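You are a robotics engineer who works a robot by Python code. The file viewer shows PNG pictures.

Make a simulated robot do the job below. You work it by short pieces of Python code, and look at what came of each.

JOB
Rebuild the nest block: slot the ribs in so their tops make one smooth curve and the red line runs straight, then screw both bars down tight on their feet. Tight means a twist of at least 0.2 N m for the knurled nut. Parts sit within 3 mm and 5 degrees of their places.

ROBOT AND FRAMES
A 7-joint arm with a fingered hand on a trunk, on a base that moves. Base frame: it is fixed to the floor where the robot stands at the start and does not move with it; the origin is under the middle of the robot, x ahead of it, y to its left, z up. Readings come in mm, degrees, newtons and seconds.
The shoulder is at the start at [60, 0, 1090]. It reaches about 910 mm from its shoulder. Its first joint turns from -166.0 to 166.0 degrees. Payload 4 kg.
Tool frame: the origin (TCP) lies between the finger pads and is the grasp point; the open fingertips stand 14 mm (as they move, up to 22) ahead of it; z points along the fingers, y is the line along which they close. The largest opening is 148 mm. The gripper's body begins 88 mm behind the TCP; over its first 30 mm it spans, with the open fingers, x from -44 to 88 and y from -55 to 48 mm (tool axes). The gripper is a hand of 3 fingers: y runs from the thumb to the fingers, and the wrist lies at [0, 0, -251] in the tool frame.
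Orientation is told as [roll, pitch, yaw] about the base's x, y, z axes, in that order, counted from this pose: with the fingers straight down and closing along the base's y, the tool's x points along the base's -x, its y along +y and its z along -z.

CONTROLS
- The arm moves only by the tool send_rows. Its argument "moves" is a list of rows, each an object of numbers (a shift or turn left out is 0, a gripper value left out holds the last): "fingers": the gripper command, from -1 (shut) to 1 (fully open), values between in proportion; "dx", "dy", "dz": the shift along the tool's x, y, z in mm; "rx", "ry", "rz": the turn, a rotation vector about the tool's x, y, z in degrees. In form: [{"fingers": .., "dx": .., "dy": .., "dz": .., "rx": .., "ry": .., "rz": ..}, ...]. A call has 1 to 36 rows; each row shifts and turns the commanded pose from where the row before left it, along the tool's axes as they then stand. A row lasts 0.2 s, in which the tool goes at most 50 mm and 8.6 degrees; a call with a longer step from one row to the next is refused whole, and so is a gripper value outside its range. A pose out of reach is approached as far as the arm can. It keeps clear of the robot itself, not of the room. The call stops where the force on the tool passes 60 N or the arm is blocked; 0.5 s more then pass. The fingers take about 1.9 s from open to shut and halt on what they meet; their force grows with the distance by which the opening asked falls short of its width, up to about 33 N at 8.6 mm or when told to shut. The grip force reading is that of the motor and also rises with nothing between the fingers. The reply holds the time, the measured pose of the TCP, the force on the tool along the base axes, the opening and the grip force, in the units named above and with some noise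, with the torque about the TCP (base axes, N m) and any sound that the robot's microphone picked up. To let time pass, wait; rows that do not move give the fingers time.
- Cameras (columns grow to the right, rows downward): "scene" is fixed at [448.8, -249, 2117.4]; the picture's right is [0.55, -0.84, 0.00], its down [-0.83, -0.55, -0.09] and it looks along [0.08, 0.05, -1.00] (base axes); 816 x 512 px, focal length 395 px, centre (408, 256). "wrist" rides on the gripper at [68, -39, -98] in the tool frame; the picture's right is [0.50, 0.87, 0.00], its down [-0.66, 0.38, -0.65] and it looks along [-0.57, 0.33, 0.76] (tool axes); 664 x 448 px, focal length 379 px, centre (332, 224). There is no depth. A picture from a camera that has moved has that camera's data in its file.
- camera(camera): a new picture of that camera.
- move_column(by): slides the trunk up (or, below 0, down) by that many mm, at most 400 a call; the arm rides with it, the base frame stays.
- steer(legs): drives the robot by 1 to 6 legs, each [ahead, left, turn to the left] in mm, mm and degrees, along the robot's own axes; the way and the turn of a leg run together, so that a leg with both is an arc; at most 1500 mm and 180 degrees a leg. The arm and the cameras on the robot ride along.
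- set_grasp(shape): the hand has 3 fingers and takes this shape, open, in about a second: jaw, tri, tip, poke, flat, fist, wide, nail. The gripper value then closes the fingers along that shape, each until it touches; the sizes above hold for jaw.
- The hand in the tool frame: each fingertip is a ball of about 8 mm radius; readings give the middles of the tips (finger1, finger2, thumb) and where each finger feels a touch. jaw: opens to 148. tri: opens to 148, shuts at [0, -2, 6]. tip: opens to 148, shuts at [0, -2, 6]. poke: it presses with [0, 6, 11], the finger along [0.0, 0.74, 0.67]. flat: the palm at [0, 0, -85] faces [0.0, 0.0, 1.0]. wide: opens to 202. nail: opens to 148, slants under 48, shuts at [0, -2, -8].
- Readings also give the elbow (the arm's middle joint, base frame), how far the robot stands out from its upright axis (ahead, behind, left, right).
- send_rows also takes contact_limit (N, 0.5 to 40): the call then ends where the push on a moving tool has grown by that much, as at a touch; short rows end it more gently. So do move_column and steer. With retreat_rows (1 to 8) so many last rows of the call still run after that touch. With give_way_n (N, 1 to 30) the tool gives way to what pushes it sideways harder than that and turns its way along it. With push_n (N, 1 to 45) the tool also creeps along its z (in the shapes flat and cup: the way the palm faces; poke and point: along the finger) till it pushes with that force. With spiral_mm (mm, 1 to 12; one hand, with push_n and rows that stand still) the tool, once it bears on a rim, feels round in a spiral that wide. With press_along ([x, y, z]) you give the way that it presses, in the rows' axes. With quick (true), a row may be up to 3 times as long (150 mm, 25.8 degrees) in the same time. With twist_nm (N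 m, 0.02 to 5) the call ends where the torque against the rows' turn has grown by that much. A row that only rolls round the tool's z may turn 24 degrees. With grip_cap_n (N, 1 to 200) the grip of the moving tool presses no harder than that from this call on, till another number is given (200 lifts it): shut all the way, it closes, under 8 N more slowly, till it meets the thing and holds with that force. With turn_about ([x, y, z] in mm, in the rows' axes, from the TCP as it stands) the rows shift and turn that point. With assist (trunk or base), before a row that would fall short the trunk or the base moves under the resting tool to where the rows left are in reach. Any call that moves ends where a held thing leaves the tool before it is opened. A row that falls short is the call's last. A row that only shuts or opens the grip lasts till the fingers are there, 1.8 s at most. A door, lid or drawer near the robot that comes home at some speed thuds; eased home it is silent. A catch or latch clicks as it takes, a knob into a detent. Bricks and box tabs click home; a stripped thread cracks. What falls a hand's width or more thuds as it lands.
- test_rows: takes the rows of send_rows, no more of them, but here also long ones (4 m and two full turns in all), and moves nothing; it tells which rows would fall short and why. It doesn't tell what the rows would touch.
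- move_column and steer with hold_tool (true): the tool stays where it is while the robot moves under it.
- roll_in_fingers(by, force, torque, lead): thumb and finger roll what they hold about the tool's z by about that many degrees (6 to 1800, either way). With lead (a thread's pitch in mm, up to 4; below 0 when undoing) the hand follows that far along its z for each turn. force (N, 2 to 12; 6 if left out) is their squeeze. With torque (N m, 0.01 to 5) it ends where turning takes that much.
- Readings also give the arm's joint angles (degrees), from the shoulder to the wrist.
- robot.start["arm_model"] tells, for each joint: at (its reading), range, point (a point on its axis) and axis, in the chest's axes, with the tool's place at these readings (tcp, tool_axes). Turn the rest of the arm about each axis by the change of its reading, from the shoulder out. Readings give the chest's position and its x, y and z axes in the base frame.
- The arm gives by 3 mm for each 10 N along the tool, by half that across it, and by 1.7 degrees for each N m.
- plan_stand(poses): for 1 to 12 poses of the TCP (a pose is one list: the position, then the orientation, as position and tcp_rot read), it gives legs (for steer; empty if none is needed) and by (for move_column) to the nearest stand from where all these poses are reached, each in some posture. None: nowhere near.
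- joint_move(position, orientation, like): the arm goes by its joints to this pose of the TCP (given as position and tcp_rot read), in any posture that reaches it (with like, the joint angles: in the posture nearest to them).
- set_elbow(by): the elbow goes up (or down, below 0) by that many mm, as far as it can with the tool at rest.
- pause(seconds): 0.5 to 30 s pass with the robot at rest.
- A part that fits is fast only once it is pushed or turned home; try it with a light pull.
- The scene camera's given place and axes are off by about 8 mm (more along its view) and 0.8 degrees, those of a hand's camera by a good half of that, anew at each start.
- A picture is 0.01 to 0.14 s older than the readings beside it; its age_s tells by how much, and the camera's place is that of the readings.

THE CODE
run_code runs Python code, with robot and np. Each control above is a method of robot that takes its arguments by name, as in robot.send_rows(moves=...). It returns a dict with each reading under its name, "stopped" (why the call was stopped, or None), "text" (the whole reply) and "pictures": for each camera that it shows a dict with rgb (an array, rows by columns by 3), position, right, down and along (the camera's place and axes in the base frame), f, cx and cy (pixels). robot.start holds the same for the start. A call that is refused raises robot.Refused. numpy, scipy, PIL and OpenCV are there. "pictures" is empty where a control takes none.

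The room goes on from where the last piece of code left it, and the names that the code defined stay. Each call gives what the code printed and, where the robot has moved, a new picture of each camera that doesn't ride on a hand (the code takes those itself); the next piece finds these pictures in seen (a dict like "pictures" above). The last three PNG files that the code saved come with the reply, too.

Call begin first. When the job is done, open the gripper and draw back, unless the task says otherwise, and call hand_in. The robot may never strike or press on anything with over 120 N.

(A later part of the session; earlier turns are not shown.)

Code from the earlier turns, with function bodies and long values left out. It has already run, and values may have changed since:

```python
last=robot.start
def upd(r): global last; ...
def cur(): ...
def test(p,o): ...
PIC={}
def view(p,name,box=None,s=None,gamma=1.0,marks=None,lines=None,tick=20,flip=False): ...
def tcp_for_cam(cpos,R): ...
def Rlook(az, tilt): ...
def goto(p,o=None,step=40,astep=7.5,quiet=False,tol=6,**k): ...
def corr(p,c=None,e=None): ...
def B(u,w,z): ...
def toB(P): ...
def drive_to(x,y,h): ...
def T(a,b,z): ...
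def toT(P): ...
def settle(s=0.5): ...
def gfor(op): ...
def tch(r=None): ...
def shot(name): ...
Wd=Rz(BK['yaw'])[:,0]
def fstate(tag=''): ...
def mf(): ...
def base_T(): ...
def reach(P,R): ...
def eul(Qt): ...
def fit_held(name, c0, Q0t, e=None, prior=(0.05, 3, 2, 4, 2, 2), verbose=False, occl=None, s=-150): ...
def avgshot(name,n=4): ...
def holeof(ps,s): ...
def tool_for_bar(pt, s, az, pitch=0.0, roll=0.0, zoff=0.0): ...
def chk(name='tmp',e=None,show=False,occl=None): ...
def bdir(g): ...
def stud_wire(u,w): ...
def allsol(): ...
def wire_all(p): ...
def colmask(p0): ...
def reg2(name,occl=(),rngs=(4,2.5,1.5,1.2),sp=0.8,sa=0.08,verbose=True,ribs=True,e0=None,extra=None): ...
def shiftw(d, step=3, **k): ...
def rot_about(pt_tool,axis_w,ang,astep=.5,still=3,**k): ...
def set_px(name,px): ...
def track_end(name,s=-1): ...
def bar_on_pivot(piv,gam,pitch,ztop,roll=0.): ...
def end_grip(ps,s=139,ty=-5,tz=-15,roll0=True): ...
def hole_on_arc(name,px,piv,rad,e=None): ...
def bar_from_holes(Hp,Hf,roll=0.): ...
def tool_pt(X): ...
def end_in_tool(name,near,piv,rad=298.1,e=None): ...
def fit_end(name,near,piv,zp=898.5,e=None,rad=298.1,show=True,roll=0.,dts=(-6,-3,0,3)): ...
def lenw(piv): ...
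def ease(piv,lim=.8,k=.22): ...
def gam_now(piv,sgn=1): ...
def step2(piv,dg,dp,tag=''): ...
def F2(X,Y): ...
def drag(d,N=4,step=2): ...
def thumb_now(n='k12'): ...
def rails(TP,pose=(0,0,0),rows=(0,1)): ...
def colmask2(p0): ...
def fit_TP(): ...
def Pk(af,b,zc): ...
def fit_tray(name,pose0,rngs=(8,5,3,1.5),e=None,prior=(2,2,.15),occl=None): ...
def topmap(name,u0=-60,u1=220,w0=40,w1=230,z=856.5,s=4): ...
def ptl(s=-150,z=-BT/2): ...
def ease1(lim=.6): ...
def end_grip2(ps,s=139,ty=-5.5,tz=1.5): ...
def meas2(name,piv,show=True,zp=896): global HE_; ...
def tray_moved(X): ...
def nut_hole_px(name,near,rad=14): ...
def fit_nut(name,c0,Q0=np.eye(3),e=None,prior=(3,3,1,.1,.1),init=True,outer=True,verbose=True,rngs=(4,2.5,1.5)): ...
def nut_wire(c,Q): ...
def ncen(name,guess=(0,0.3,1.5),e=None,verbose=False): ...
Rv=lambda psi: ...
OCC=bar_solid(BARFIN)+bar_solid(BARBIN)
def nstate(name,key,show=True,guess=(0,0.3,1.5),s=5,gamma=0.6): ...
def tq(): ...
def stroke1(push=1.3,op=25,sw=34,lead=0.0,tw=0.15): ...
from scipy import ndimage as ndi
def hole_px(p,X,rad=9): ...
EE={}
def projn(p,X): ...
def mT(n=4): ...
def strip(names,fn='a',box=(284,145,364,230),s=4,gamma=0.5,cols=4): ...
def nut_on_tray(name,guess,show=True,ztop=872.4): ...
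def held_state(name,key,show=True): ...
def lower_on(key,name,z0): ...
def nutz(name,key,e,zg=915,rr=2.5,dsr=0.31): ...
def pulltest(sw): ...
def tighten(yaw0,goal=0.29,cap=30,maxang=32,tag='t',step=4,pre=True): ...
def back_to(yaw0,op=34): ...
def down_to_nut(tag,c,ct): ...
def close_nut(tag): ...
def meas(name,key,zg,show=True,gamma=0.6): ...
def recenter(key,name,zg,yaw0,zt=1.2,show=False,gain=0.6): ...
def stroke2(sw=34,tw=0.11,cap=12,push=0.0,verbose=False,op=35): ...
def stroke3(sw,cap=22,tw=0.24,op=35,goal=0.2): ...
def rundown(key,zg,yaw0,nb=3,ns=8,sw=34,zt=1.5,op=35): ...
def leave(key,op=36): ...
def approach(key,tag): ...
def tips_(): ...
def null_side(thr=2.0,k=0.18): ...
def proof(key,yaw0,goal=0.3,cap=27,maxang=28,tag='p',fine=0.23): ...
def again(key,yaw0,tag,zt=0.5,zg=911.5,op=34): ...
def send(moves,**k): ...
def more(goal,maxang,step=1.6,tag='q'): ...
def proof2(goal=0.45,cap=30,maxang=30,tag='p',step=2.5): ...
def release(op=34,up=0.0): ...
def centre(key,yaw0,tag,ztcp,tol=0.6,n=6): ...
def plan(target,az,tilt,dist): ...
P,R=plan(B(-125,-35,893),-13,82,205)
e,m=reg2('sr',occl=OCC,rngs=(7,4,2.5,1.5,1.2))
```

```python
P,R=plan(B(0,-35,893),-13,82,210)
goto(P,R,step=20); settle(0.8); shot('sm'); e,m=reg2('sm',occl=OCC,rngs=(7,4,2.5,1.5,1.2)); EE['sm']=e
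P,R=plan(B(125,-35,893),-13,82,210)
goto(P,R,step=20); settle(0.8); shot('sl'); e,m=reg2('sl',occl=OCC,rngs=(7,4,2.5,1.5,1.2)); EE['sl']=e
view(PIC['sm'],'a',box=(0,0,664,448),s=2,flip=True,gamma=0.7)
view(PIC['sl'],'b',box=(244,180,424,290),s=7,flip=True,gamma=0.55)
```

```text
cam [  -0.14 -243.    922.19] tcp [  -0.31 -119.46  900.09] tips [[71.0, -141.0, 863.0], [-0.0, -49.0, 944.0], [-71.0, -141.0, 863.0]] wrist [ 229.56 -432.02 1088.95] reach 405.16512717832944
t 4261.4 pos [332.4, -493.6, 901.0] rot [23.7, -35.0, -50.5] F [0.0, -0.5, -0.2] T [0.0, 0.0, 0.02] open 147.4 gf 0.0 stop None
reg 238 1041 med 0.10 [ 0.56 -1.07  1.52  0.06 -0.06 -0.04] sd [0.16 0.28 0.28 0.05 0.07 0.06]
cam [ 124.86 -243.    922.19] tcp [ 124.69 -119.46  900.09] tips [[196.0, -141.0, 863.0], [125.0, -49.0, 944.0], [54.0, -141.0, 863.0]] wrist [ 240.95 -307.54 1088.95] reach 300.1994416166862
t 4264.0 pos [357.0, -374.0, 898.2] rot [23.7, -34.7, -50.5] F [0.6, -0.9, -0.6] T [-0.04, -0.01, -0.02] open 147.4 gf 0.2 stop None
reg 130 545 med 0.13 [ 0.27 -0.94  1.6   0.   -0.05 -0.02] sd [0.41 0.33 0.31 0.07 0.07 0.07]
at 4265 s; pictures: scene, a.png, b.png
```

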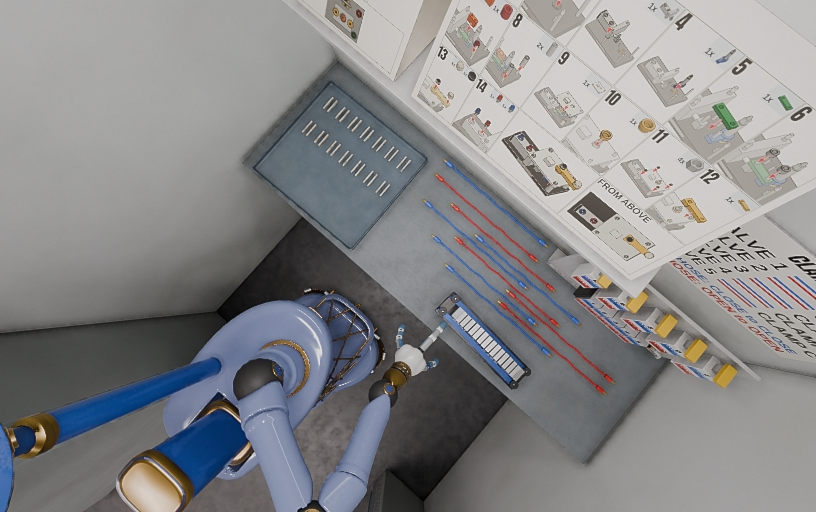

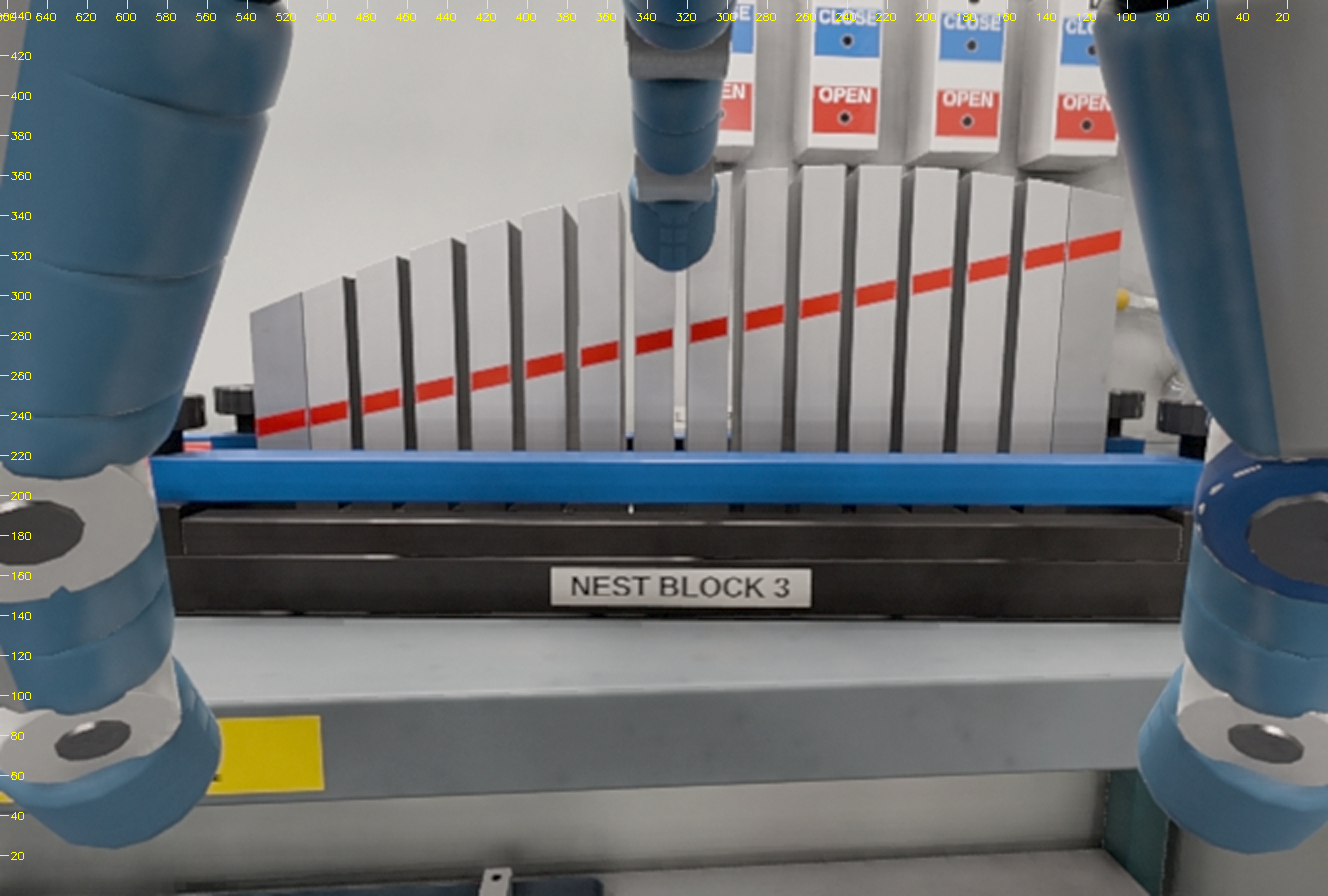

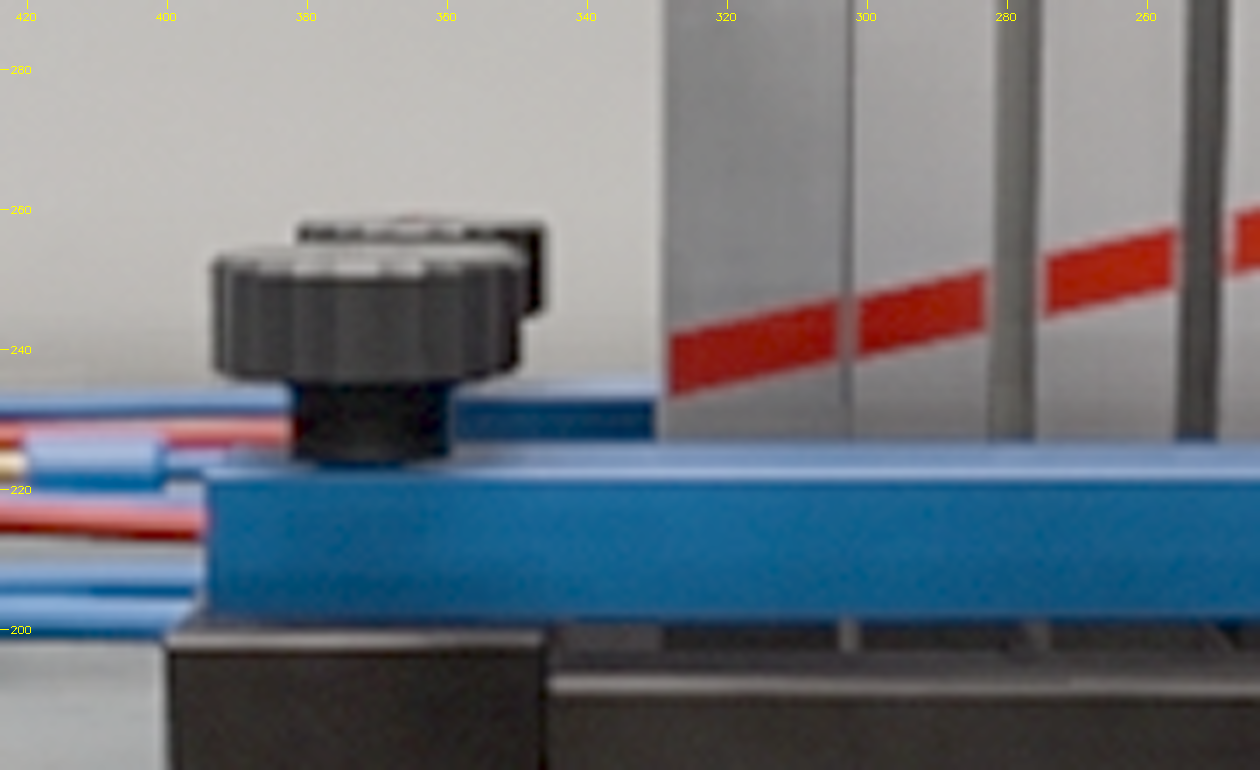

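```python
def vprof(name,u,w,z0,z1,du=4):
    pc=corr(PIC[name],None,EE[name]); im=np.asarray(pc['rgb'],float)
    zs=np.arange(z0,z1,0.05); out=0
    for uu in np.linspace(u-du,u+du,9):
        q=projn(pc,np.array([B(uu,w,z) for z in zs]))
        out=out+np.stack([ndi.map_coordinates(im[...,c],[q[:,1],q[:,0]],order=3) for c in range(3)],1)
    return zs,out/9
def edge(zs,v,sign):
    g=ndi.gaussian_filter1d(v,4,order=1)*sign; i=np.argmax(g[8:-8])+8; return zs[i]
for name,us in [('sl',[155,138,120,100,80,60,40]),('sm',[120,100,80,60,40,20,0,-20,-40,-60,-80,-100,-120]),('sr',[-40,-60,-80,-100,-120,-138,-155])]:
    for u in us:
        zs,v=vprof(name,u,-35,881,887); zb=edge(zs,v[:,2]-v[:,0],1)
        zs,v=vprof(name,u,-35,893,897.5); zt_=edge(zs,v[:,0],1)
        zs,v=vprof(name,u,-35,875,881.5) if abs(u)<130 else vprof(name,u,-35,879.5,883.5); zr=zs[np.argmax(v[:,0])]
        zs,v=vprof(name,u,-35,846,856); z0=edge(zs,v.mean(1),-1)
        print(name,u,'bar bottom %.2f top %.2f | rail %.2f base %.2f | bottom-rail %.2f top-base %.2f'%(zb,zt_,zr,z0,zb-zr,zt_-z0))
print([k for k in PIC.keys()][:400])
```

```text
sl 155 bar bottom 883.70 top 894.95 | rail 881.90 base 850.15 | bottom-rail 1.80 top-base 44.80
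sl 138 bar bottom 883.70 top 895.10 | rail 882.05 base 850.05 | bottom-rail 1.65 top-base 45.05
sl 120 bar bottom 883.70 top 895.10 | rail 878.40 base 849.95 | bottom-rail 5.30 top-base 45.15
sl 100 bar bottom 883.80 top 895.15 | rail 878.05 base 849.85 | bottom-rail 5.75 top-base 45.30
sl 80 bar bottom 883.80 top 895.15 | rail 878.05 base 849.85 | bottom-rail 5.75 top-base 45.30
sl 60 bar bottom 883.80 top 895.20 | rail 878.05 base 849.85 | bottom-rail 5.75 top-base 45.35
sl 40 bar bottom 883.80 top 895.25 | rail 878.10 base 849.85 | bottom-rail 5.70 top-base 45.40
sm 120 bar bottom 883.65 top 895.15 | rail 878.25 base 850.00 | bottom-rail 5.40 top-base 45.15
sm 100 bar bottom 883.80 top 895.20 | rail 878.20 base 850.00 | bottom-rail 5.60 top-base 45.20
sm 80 bar bottom 883.80 top 895.30 | rail 878.30 base 849.80 | bottom-rail 5.50 top-base 45.50
sm 60 bar bottom 883.85 top 895.15 | rail 878.40 base 849.90 | bottom-rail 5.45 top-base 45.25
sm 40 bar bottom 883.85 top 895.15 | rail 878.00 base 849.90 | bottom-rail 5.85 top-base 45.25
sm 20 bar bottom 883.85 top 895.15 | rail 878.10 base 849.95 | bottom-rail 5.75 top-base 45.20
sm 0 bar bottom 883.90 top 895.20 | rail 878.20 base 849.75 | bottom-rail 5.70 top-base 45.45
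sm -20 bar bottom 883.85 top 895.35 | rail 878.25 base 849.75 | bottom-rail 5.60 top-base 45.60
sm -40 bar bottom 883.90 top 895.40 | rail 878.30 base 849.80 | bottom-rail 5.60 top-base 45.60
sm -60 bar bottom 883.90 top 895.35 | rail 878.05 base 849.80 | bottom-rail 5.85 top-base 45.55
sm -80 bar bottom 883.85 top 895.40 | rail 878.10 base 849.65 | bottom-rail 5.75 top-base 45.75
sm -100 bar bottom 883.95 top 895.40 | rail 878.45 base 849.65 | bottom-rail 5.50 top-base 45.75
sm -120 bar bottom 883.85 top 895.40 | rail 878.85 base 849.70 | bottom-rail 5.00 top-base 45.70
sr -40 bar bottom 883.95 top 895.25 | rail 878.20 base 849.85 | bottom-rail 5.75 top-base 45.40
sr -60 bar bottom 884.00 top 895.20 | rail 878.10 base 849.80 | bottom-rail 5.90 top-base 45.40
sr -80 bar bottom 883.95 top 895.35 | rail 878.25 base 849.80 | bottom-rail 5.70 top-base 45.55
sr -100 bar bottom 884.00 top 895.40 | rail 878.30 base 849.65 | bottom-rail 5.70 top-base 45.75
sr -120 bar bottom 883.95 top 895.30 | rail 878.10 base 849.70 | bottom-rail 5.85 top-base 45.60
sr -138 bar bottom 884.00 top 895.25 | rail 881.55 base 849.70 | bottom-rail 2.45 top-base 45.55
sr -155 bar bottom 884.10 top 896.80 | rail 881.65 base 849.55 | bottom-rail 2.45 top-base 47.25
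['b1', 'b2', 'b3', 'b4', 'b5', 'b6', 'b7', 't0', 't1', 't2', 't3', 't4', 't5', 't6', 't7', 't8', 't9', 't10', 't11', 'g0', 'g1', 'g2', 'g3', 'g4', 'g5', 'g6', 'g7', 'g8', 'h0', 'h1', 'h2', 'h3', 'h4', 'h5', 'p1', 'q1', 'q2', '_', 'r0', 'r1', 'r2', 'r3', 'm1', 'm2', 'm3', 'm4', 'm5', 'm6', 'm7', 'm8', 'm9', 'm10', 'hv', 'ih', 'ap', 'm11', 'm0', 'p14', 'c1', 'p13', 'p11', 'p10', 'p9', 'p8', 'p7', 'p6', 'p5', 'p4', 'p3', 'p2', 'c2', 's1', 's2', 'n1', 'n2', 'n3', 'k1', 'k2', 'k3', 'f0', 'f1', 'f2', 'f3', 'f4', 'f5', 'nb0', 'nb1', 'nb2', 'nb3', 'nb4', 'nb5_0', 'nb5_1', 'nb5_2', 'nb6', 'nb7', 'nb8', 'nb9', 'nc0', 'nc1', 'nc2', 'nc3', 'nd0', 'nd1', 'nd2', 'nd3', 'nd4', 'nd5', 'tmp', 'h6', 'h7', 'h8', 'h9', 'h10', 'h11', 'h12', 'h13', 'i0', 'i1', 'i2', 'i3', 'i4', 'i5', 'i6', 'i7', 'i8', 'i9', 'i10', 'i11', 'i12', 'i13', 'i14', 'k0', 'k4', 'k5', 'k6', 'k7', 'k8', 'k9', 'k10', 'k11', 'k12', 'k13', 'k14', 'k15', 'k16', 'k17', 'k18', 'k19', 'k20', 'k21', 'k22', 'k23', 'n0', 'n4', 'n5', 'n6', 'n7', 'o0', 'p0', 'n2a', 'n2b', 'n2c', 'lb0', 'lb1', 'lb2', 'lb3', 'lb4', 'lb5', 'lb6', 'lb7', 'LB_22', 'LB_30', 'LB_38', 'LB_46', 'LB_s', 'lbdone', 'n1a', 'n1b', 'n1c', 'n1d', 'n1e', 'n1f', 'n1g', 'lf0', 'lf1', 'lf2', 'lf3', 'lf4', 'lf5', 'lf6', 'lf7', 'lf8', 'LF_16', 'LF_24', 'LF_32', 'LF_40', 'LF_48', 'LF_s', 'lf_slip', 'lf9', 'lf10', 'lf11', 'lfdone', 'n0a', 'n0b', 'n0c', 'n0d', 'n0e', 'rb0', 'rb1', 'rb2', 'rb3', 'rb4', 'rb5', 'rb6', 'rb7', 'rb8', 'rb9', 'rb10', 'rb11', 'RB_18', 'RB_26', 'RB_34', 'rb12', 'rb13', 'rb14', 'rb16', 'rb17', 'rbdone', 'n3a', 'n3b', 'n3c', 'n3d', 'rf0', 'rf1', 'rf2', 'rf3', 'rf4', 'rf5', 'rf6', 'rf7', 'rf8', 'rf9', 'RF_18', 'RF_26', 'RF_34', 'RF_42', 'rf10', 'rf11_0', 'rf12', 'rf13', 'rf14', 'rf15', 'rf16', 'rf17', 'rfdone', 'vb0', 'vb1', 'vb2', 'vb3', 'vb4', 'wb0',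 'wb1', 'wb2', 'wb3', 'wb4', 'wb5', 'wb6', 'wb7', 'wb8', 'wb9', 'wb10', 'wf0', 'wf1', 'wf2', 'wf3', 'wf4', 'wf5', 'p12', 'wf6a', 'wf6b', 'wf7a', 'wf7b', 'q0', 'q3', 'q4', 'q5', 'q6', 'q7', 'wf8a', 'wf8b', 'q8', 'wf9a', 'wf9b', 'wf10', 'wf11', 'xb0', 'xb1', 'xb2', 'xb3', 'xb4', 'xb5', 'p15', 'p16', 'p17', 'xb6a', 'xb6b', 'xb7', 'xb8', 'sr', 'sm', 'sl']
at 4265 s; pictures: none, as the robot has not moved
```

```python
P,R=cur()
goto(P-50*Wd,R,step=15)
goto(P-50*Wd+np.array([0,0,185]),R,step=25)
goto(T(470,-150,1085),Rv(-49.5))
goto(T(490,-60,1085),Rv(-49.5))
send([{'fingers':gfor(34)},{}],grip_cap_n=10); fstate()
drive_to(*T(45,-500,0)[:2],-7.8); print(base_T())
approach('RF','yf')
centre('RF',-47,'yf3',912.7)
shot('yf4')
```

```text
t 4266.7 pos [306.8, -366.4, 900.5] rot [23.7, -34.6, -50.7] F [-0.2, 0.4, -0.1] T [-0.02, 0.01, 0.03] open 147.4 gf 0.0 stop None
t 4268.8 pos [307.9, -359.8, 1079.0] rot [23.6, -34.7, -50.5] F [0.3, -0.9, 0.3] T [-0.01, -0.02, 0.01] open 147.4 gf 0.1 stop None
t 4270.5 pos [445.3, -214.1, 1089.5] rot [0.1, 0.1, -49.3] F [-0.7, -0.3, 0.5] T [0.04, -0.03, 0.0] open 147.4 gf 0.0 stop None
t 4271.5 pos [478.5, -127.0, 1085.8] rot [0.0, -0.1, -49.8] F [-0.4, -1.0, 0.1] T [0.04, -0.04, 0.01] open 147.4 gf 0.1 stop None
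 t 4274.2 op 33.7 gf 0.0 [[20.2, 13.1, 5.7], [-21.6, 12.6, 5.2], [-0.3, -25.5, 6.6]] [0.13, 0.12, 0.11] []
base [-17.2, -493.6, -7.4] None  tcp [443.5, -558.1, 1085.6]
[  49.95 -491.37    0.  ]
t 4279.2 pos [387.3, -663.9, 1086.3] rot [0.1, 0.1, -49.5] F [-0.2, 0.4, -0.2] T [-0.01, -0.01, -0.01] open 34.7 gf 0.2 stop None
t 4280.9 pos [384.0, -663.2, 1001.7] rot [0.1, 0.1, -49.5] F [0.4, 0.5, 0.2] T [-0.01, 0.0, 0.02] open 34.7 gf 0.1 stop None
[-151.8   -28.47 1001.79]
[-147.45  -25.66  964.41]
[-149.96  -26.82  928.38]
None
 t 4290.4 op 34.7 gf 0.1 [[21.9, 13.1, 5.8], [-22.3, 12.7, 6.2], [-0.3, -25.5, 6.6]] [-0.17, 0.35, -0.17] []
centred 0 [-150.13  -27.53  912.7 ] nut top 911.90 yaw -47.2 []
at 4291 s; pictures: scene
```

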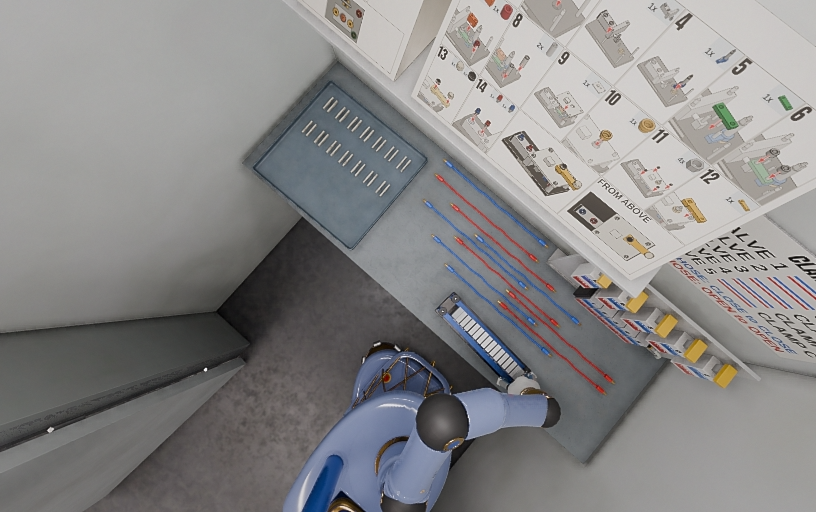

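```python
print(last['joint angles'],last['elbow'])
centre('RF',-35,'yf5',912.7)
proof2(goal=0.39,cap=30,maxang=25,step=2.5)
```

```text
[148.8, -45.2, 119.0, 122.2, 56.4, 48.3, -115.8] [280.7, -429.3, 1365.8]
centred 0 [-150.1   -27.36  913.08] nut top 912.00 yaw -34.8 []
T0 -0.02 F [-1.74  0.65  0.19]
-37:-0.01 -40:0.03 -42:-0.04 -45:-0.11 -47:0.07 -50:0.12 -52:0.15 -54:0.21 -57:0.34 -58:0.37
['touch: [[10.0, 9.0, 4.4], [-10.8, 7.9, 5.7], [1.5, -11.3, 5.2]]']
at 4340 s; pictures: scene, a.png
```

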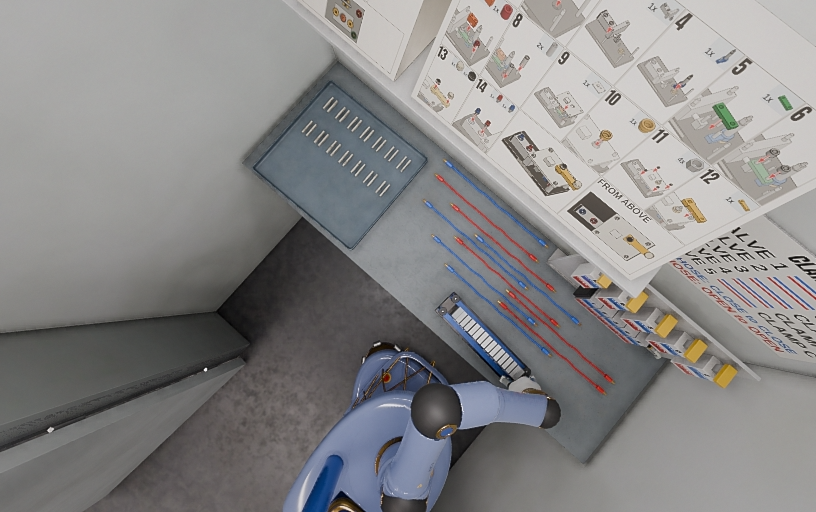

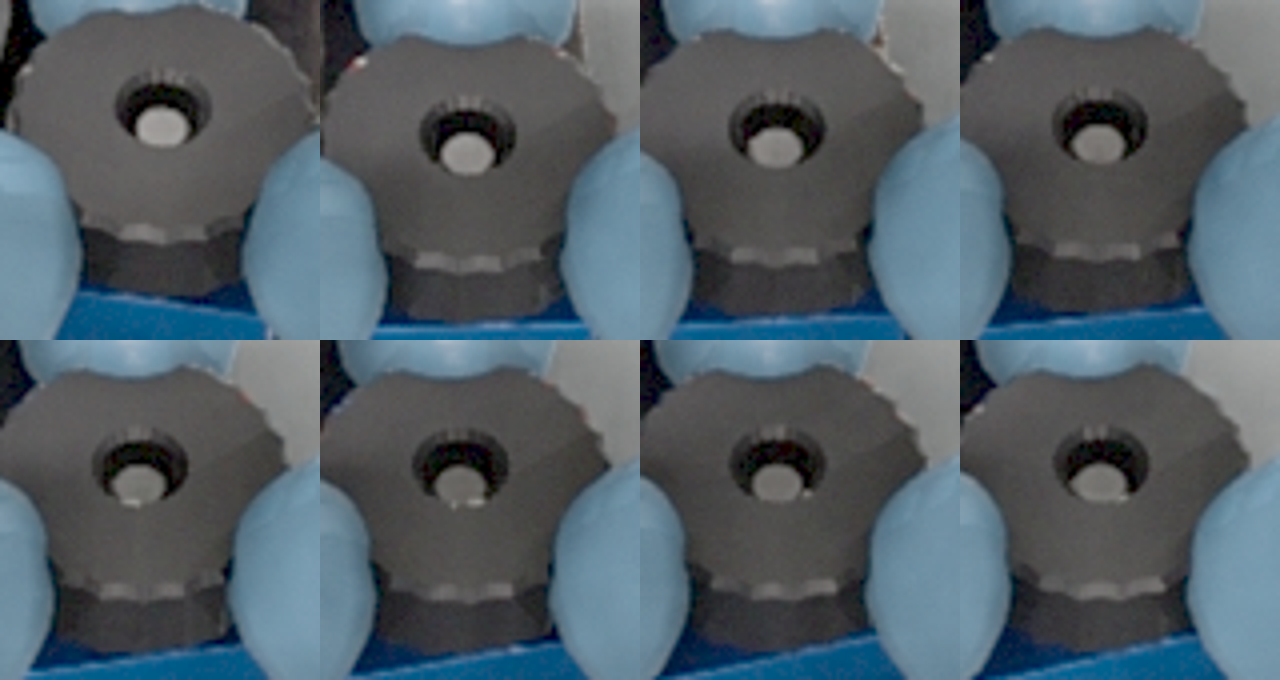

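```python
def reverse(goal=-0.22,maxang=24,tag='p'):
    names=[tag+'0']; shot(names[0]); ang=0; log=[]; T_=mT(2)
    while ang<maxang-0.5:
        s=2.5 if T_[2]>-0.05 else 1.3
        send([{'rz':-s/2},{'rz':-s/2},{},{},{}],twist_nm=0.3); st=last['stopped']; ang+=s
        f=null_side(); T_=mT(3); log.append('%.0f:%.2f'%(last['tcp_rot'][2],T_[2]))
        if st or np.hypot(f[0],f[1])>3.5: print(log[-1],st,f,tch())
        names.append(tag+'%d'%len(names)); shot(names[-1])
        if T_[2]<goal or np.hypot(f[0],f[1])>6: break
    print(' '.join(log)); print(tch())
    strip(names[:1]+names[1:][-7:])
reverse(-0.21,23)
```

```text
-56:0.28 -54:0.15 -51:0.04 -49:-0.09 -48:-0.08 -46:-0.07 -45:-0.05 -44:-0.05 -42:-0.08 -41:-0.08 -40:-0.09 -39:-0.07 -37:-0.07 -36:-0.06
['touch: [[10.7, 7.7, 4.9], [-11.5, 9.2, 4.4], [-0.5, -10.8, 4.7]]']
at 4400 s; pictures: scene, a.png
```

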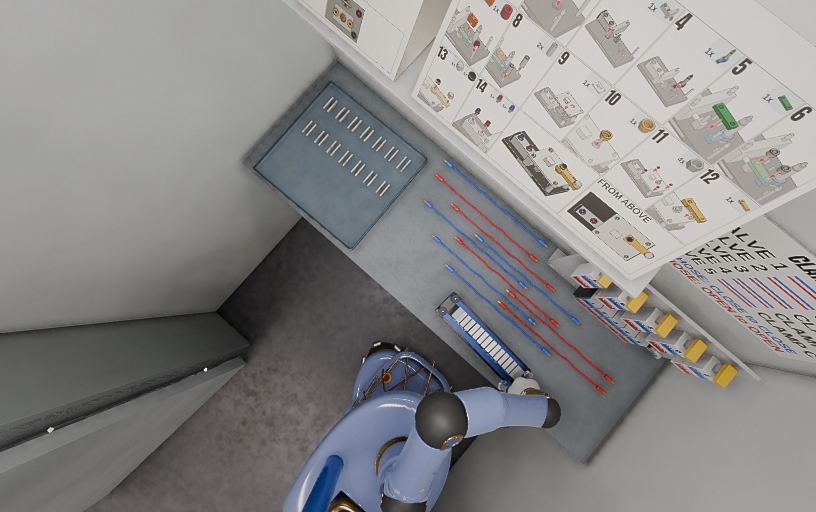

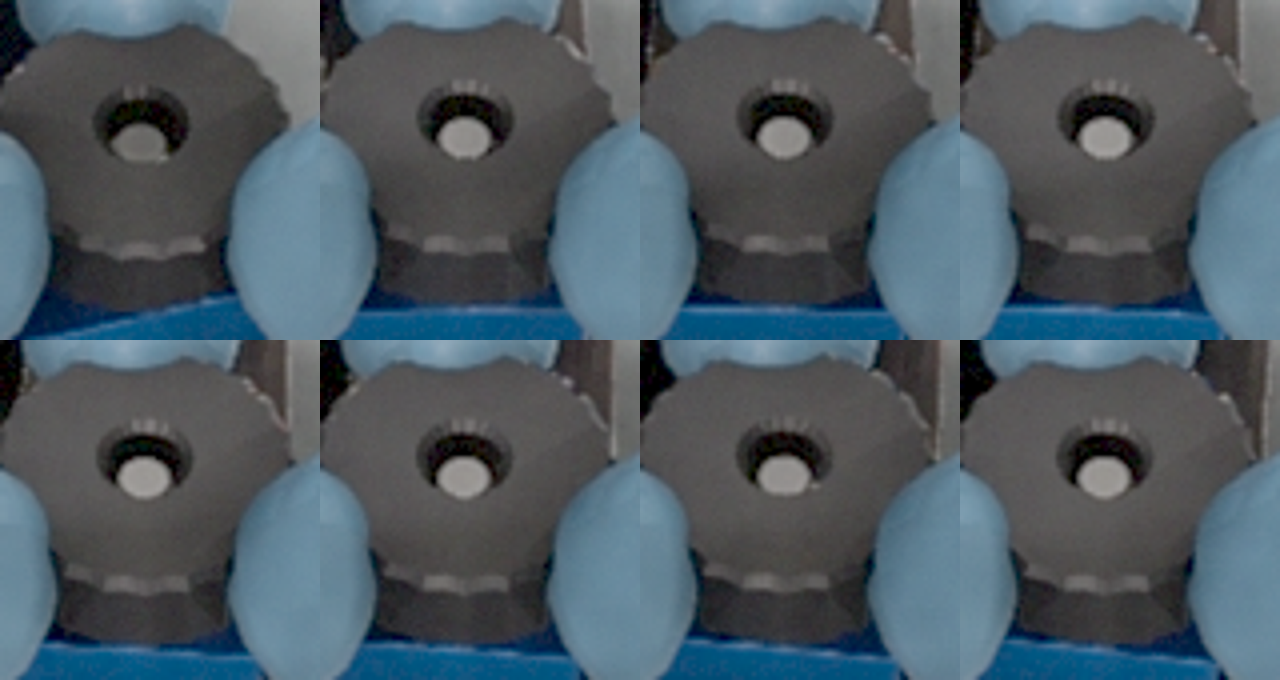

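```python
def fwd(goal=0.42,maxang=26,s=1.5,tag='p'):
    names=[tag+'0']; shot(names[0]); ang=0; log=[]
    while ang<maxang-0.5:
        send([{'rz':s/2},{'rz':s/2},{},{},{}],twist_nm=0.3); st=last['stopped']; ang+=s
        if tips_()[0,0]<11.5: print('finger drift',last['fingertips']); break
        f=null_side(); T_=mT(3); log.append('%.1f:%.2f'%(last['tcp_rot'][2],T_[2]))
        if st or np.hypot(f[0],f[1])>3.5: print(log[-1],st,f,tch())
        names.append(tag+'%d'%len(names)); shot(names[-1])
        if T_[2]>goal or np.hypot(f[0],f[1])>6: break
    print(' '.join(log)); print(tch())
    strip(names[:1]+names[1:][-14:][::2][-7:])
fwd(0.36,24)
```

```text
-37.4:-0.01 -38.5:0.05 -39.9:0.11 -41.4:0.14 -43.0:0.09 -44.5:0.11 -45.9:0.10 -47.4:0.11 -48.8:0.11 -50.4:0.11 -51.9:0.13 -53.3:0.13 -54.9:0.18 -56.3:0.23 -57.9:0.29 -58.9:0.38
['touch: [[10.3, 7.8, 5.6], [-11.0, 7.9, 4.9], [1.4, -11.7, 4.5]]']
at 4464 s; pictures: scene, a.png
```

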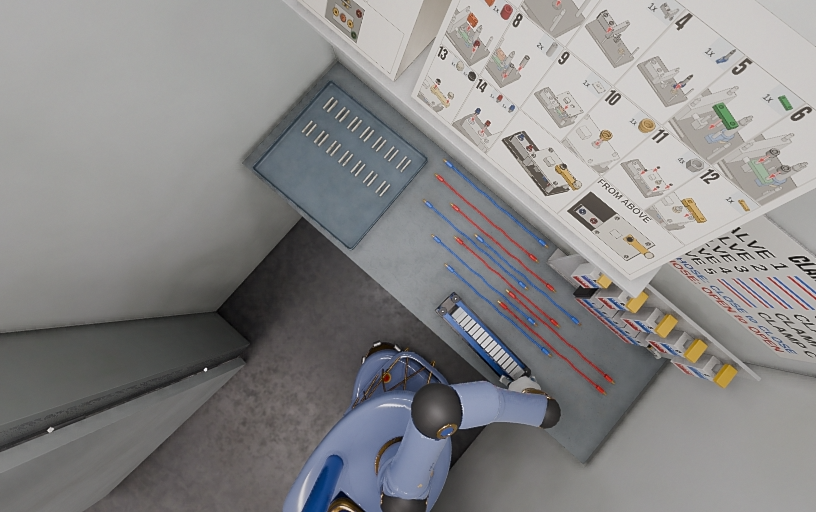

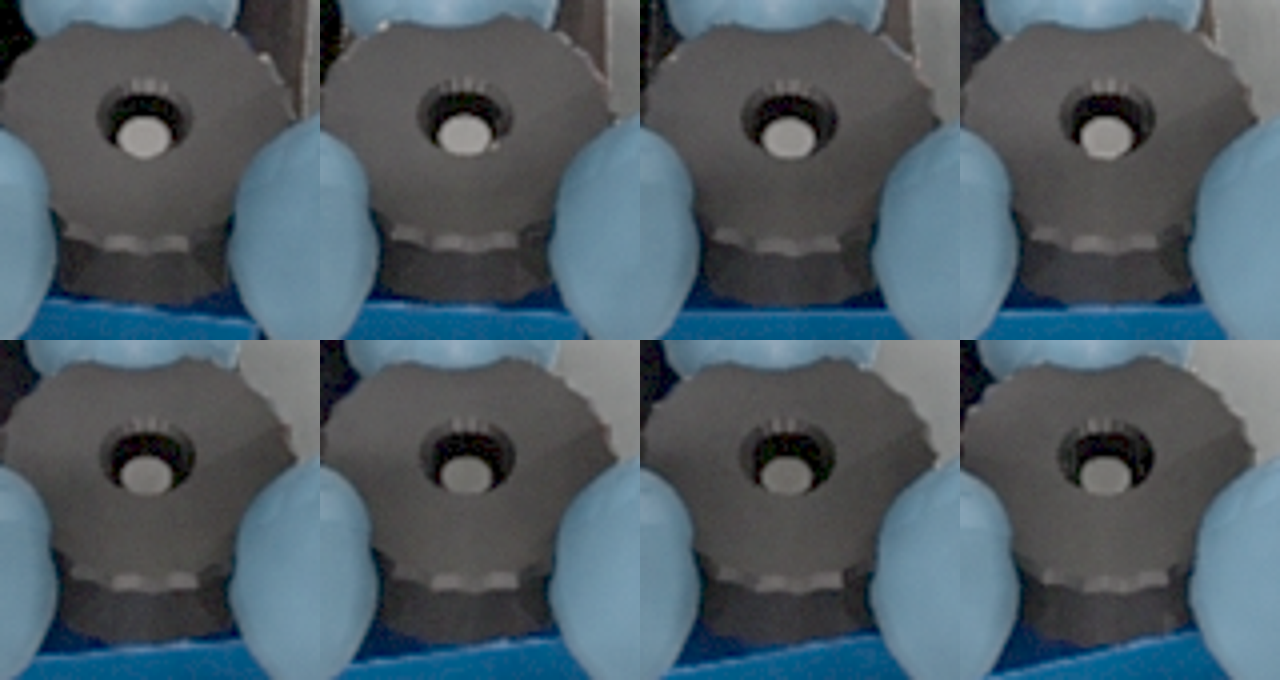

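```python
send([{'rz':-2},{'rz':-2},{},{}]); print(mT(2))
send([{'fingers':gfor(35)},{},{},{},{}]); fstate('open')
centre('RF',-49.5,'zf0',913.5,tol=1.0)
send([{'dz':-4}]*5+[{},{}],contact_limit=3); assert not last['stopped']
send([{'dz':-10}]*5,contact_limit=5); assert not last['stopped']
send([{'dz':-25}]*5+[{}])
goto(T(430,-490,1150),Rv(-49.5))
P,R=cur(); print(last['joint angles'],last['chest position'])
try:
    r=robot.joint_move(position=[float(x) for x in P],orientation=[0,0,-49.5],like=[0,5,0,115,0,60,-50]); upd(r)
    print(last['stopped'],last['joint angles'],toT(cur()[0]),toT(np.array(last['elbow'])))
except robot.Refused as ex: print('refused',ex)
```

```text
[ 0.   -0.05  0.3 ]
open t 4468.5 op 35.8 gf 0.0 [[22.6, 13.4, 4.4], [-22.0, 12.5, 6.2], [-0.6, -25.0, 6.4]] [0.43, 0.57, -0.42] []
centred 3 [-149.4   -26.58  913.42] nut top 911.90 yaw -49.9 []
t 4478.3 pos [357.5, -541.6, 1150.8] rot [0.1, -0.2, -49.5] F [0.4, 0.3, -0.1] T [0.02, -0.02, 0.0] open 35.8 gf 0.0 stop None
[97.7, -39.5, 67.4, 115.5, 36.3, 83.4, -88.5] [-21.0, -493.3, 1140.1]
None [7.0, -5.3, 6.7, 115.4, 0.5, 70.0, -48.2] [ 428.4  -488.07 1150.9 ] [ 113.32 -486.83 1477.1 ]
at 4481 s; pictures: scene
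```

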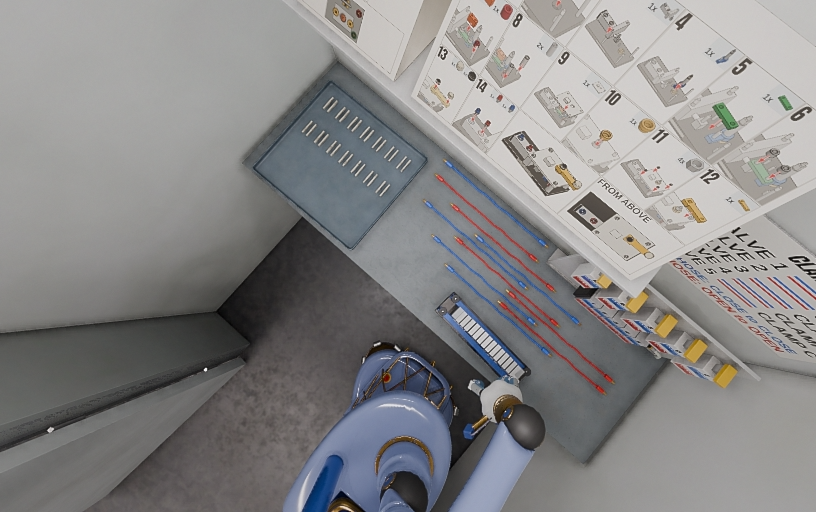

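```python
goto(B(150,-27,1080),Rv(-37))
approach('LF','al')
centre('LF',-52,'al3',912.4)
def turn_log(sign,total,cap=28,s=3.0,goal=9,tag='p',pics=True,n=3):
    send([{'fingers':-1},{},{},{},{},{},{}],grip_cap_n=cap); f=null_side(); log=['T0 %.2f'%mT(2)[2]]
    names=[tag+'0']; shot(names[0]); ang=0; Ts=[]
    while ang<total-0.5:
        send([{'rz':sign*s/2},{'rz':sign*s/2},{},{},{}],twist_nm=0.3); st=last['stopped']; ang+=s
        tp=tips_()
        if tp[0,0]<11.5 or tp[1,0]>-11: print('finger drift',last['fingertips']); Ts.append(np.nan); break
        f=null_side(); T_=mT(n); log.append('%.0f:%.2f'%(last['tcp_rot'][2],T_[2])); Ts.append(T_[2])
        if st or np.hypot(f[0],f[1])>4: print(log[-1],st,f,tch())
        if pics: names.append(tag+'%d'%len(names)); shot(names[-1])
        if abs(T_[2])>goal or np.hypot(f[0],f[1])>7: break
    print(' '.join(log))
    if pics: strip(names[:1]+names[1:][-7:])
    return np.array(Ts)
Ts=turn_log(-1,30)
```

```text
t 4482.9 pos [450.9, -369.5, 1079.0] rot [-0.1, 0.2, -36.7] F [0.7, -0.7, -0.5] T [0.0, -0.01, -0.03] open 35.8 gf 0.0 stop None
t 4484.1 pos [456.6, -371.3, 1079.6] rot [0.1, -0.3, -36.9] F [0.2, 0.1, -0.2] T [0.0, 0.03, -0.02] open 34.3 gf 0.0 stop None
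t 4485.8 pos [453.3, -369.4, 1003.5] rot [-0.5, 0.0, -36.9] F [0.2, -0.5, -0.5] T [0.0, 0.01, 0.01] open 34.3 gf 0.1 stop None
[ 150.81  -27.25 1003.48]
[150.52 -29.45 964.89]
[150.51 -28.14 929.89]
None
 t 4495.3 op 34.3 gf 0.1 [[20.6, 12.4, 6.7], [-22.0, 12.5, 6.2], [-0.6, -25.0, 6.4]] [0.02, -0.21, -0.01] []
centred 3 [150.39 -26.92 912.82] nut top 912.10 yaw -52.0 ['touch: [-, [-34.6, 22.8, 1.5], -]']
T0 0.03 -49:-0.00 -46:-0.13 -44:-0.16 -41:-0.24 -38:-0.29 -35:-0.27 -32:-0.23 -28:-0.17 -26:-0.16 -22:-0.19
at 4533 s; pictures: scene, a.png
```

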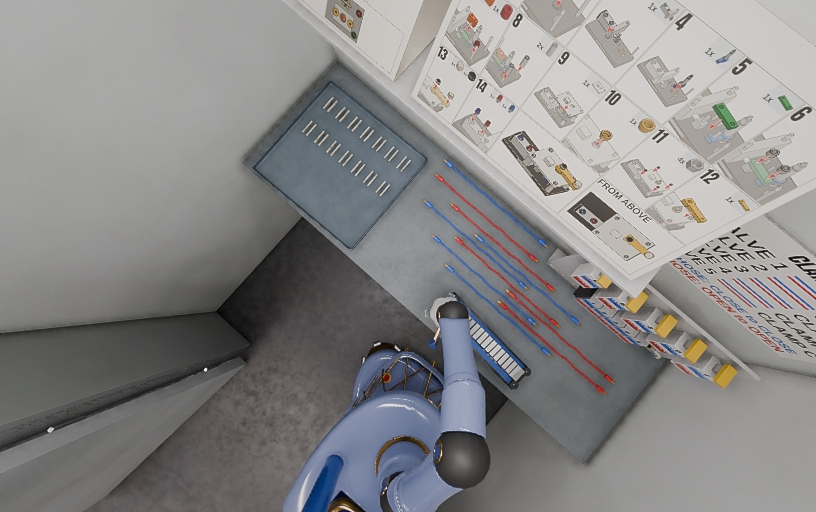

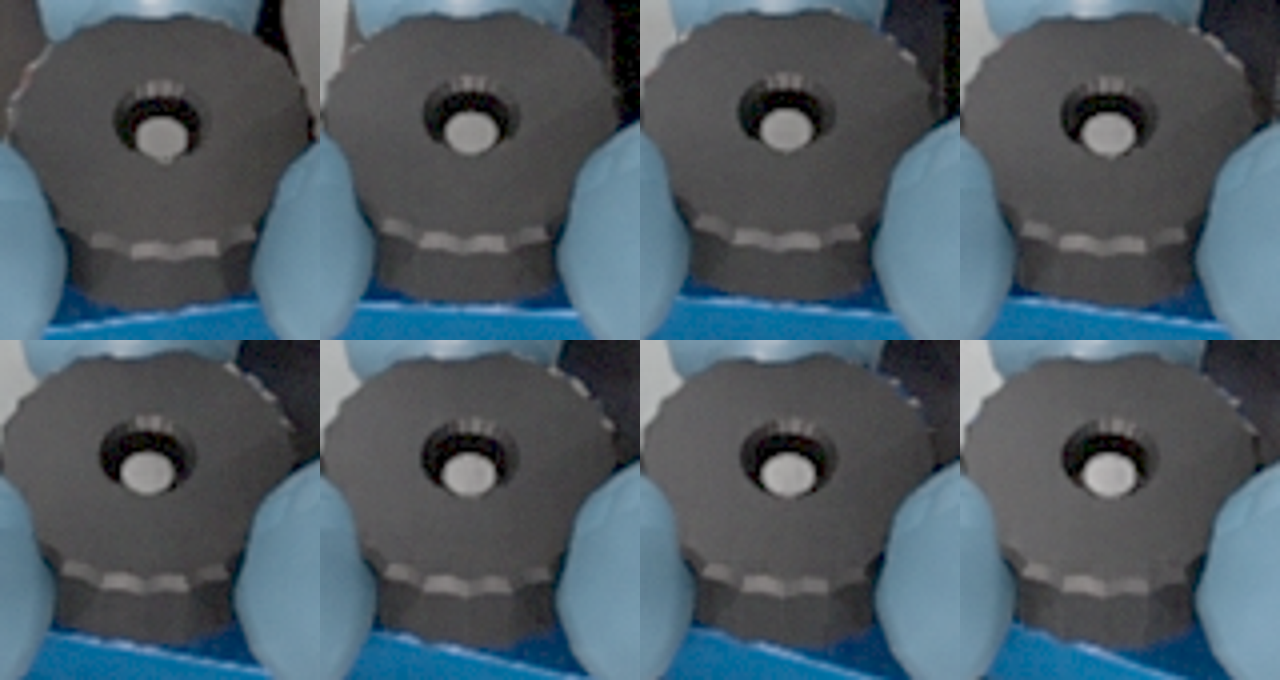

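```python
def quick(sign,sw,cap,op=33,tw=0.4,back=True):
    send([{'fingers':-1},{},{},{},{}],grip_cap_n=cap)
    y0=last['tcp_rot'][2]
    send([{'rz':sign*sw/8}]*8+[{},{}],twist_nm=tw); st=last['stopped']
    dy=(y0-last['tcp_rot'][2]+180)%360-180
    T_=mT(3); f=mf(); tp=tips_(); bad=tp[0,0]<11.5 or tp[1,0]>-11
    print('  turn %.1f'%dy,'Tz %.3f'%T_[2],'F',f,st or '','DRIFT' if bad else '')
    if bad or st: return T_[2],(st or 'drift')
    if back:
        send([{'fingers':gfor(op)},{},{},{'rz':-dy/3},{'rz':-dy/3},{'rz':-dy/3},{}])
    return T_[2],None
send([{'rz':2},{}]); send([{'fingers':gfor(33)},{},{},{}]); fstate()
for i in range(9):
    if i%2==0: centre('LF',-52,'al4',912.8,tol=0.8,n=4)
    T_,st=quick(-1,30,26 if i<3 else 18)
    if st or abs(T_)<0.035: break
```

```text
t 4536.1 op 33.9 gf 0.1 [[21.0, 12.6, 5.7], [-20.7, 12.9, 6.2], [0.7, -24.0, 6.3]] [0.51, 0.09, -1.32] []
centred 2 [150.39 -26.85 913.46] nut top 912.00 yaw -52.2 []
  turn -29.5 Tz -0.350 F [4.05 1.21 0.06]  
EXTRA {'stopped in row 10': 'the torque grew by the amount asked; the commanded pose is now the measured one'}
  turn -29.1 Tz -0.010 F [ -6.75 -16.16   5.65] stopped in row 10: the torque grew by the amount asked; the commanded pose is now the measured one DRIFT
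at 4556 s; pictures: scene
```

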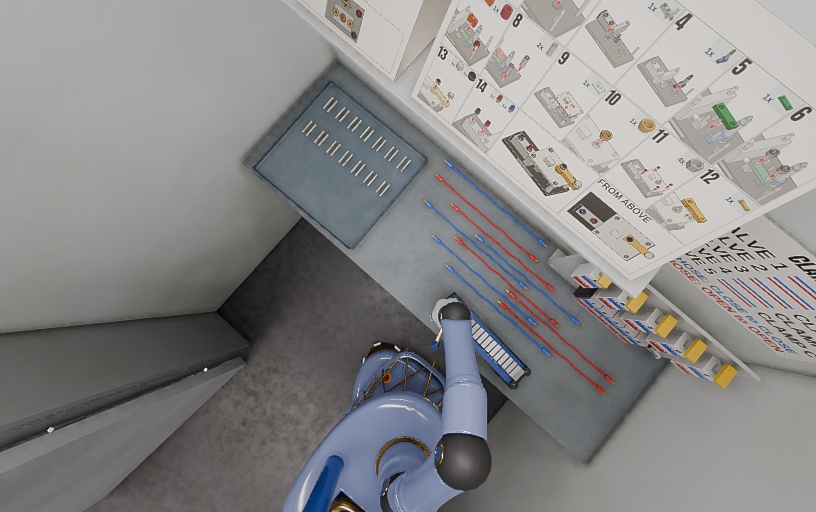

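```python
print(last['position'],last['tcp_rot'],last['force'],last['fingertips'],tch())
shot('al5'); view(PIC['al5'],'b',box=(130,90,530,400),s=3,flip=True,gamma=0.7)
send([{'dz':-2},{'fingers':gfor(33),'dz':-2},{'dz':-2},{'dz':-2},{'dz':-1},{},{},{},{},{}]); fstate('open'); print(last['position'],last['tcp_rot'],last['stopped'])
shot('al6'); view(PIC['al6'],'a',box=(130,60,530,400),s=3,flip=True,gamma=0.7)
```

```text
[455.4, -379.9, 913.7] [-0.7, 0.3, -22.6] [-6.7, -15.7, 5.5] [[10.0, -12.8, 0.1], [12.7, 1.8, -6.0], [0.5, -11.0, 6.7]] ['touch: [-, -, [2.5, -8.2, 3.7]]']
open t 4557.7 op 34.5 gf 0.1 [[21.3, 13.2, 6.2], [-22.1, 12.3, 6.2], [-0.1, -24.8, 6.2]] [-0.31, 0.03, -0.1] []
[455.5, -373.0, 920.1] [-0.2, 0.2, -22.6] None
at 4558 s; pictures: scene, b.png, a.png
```

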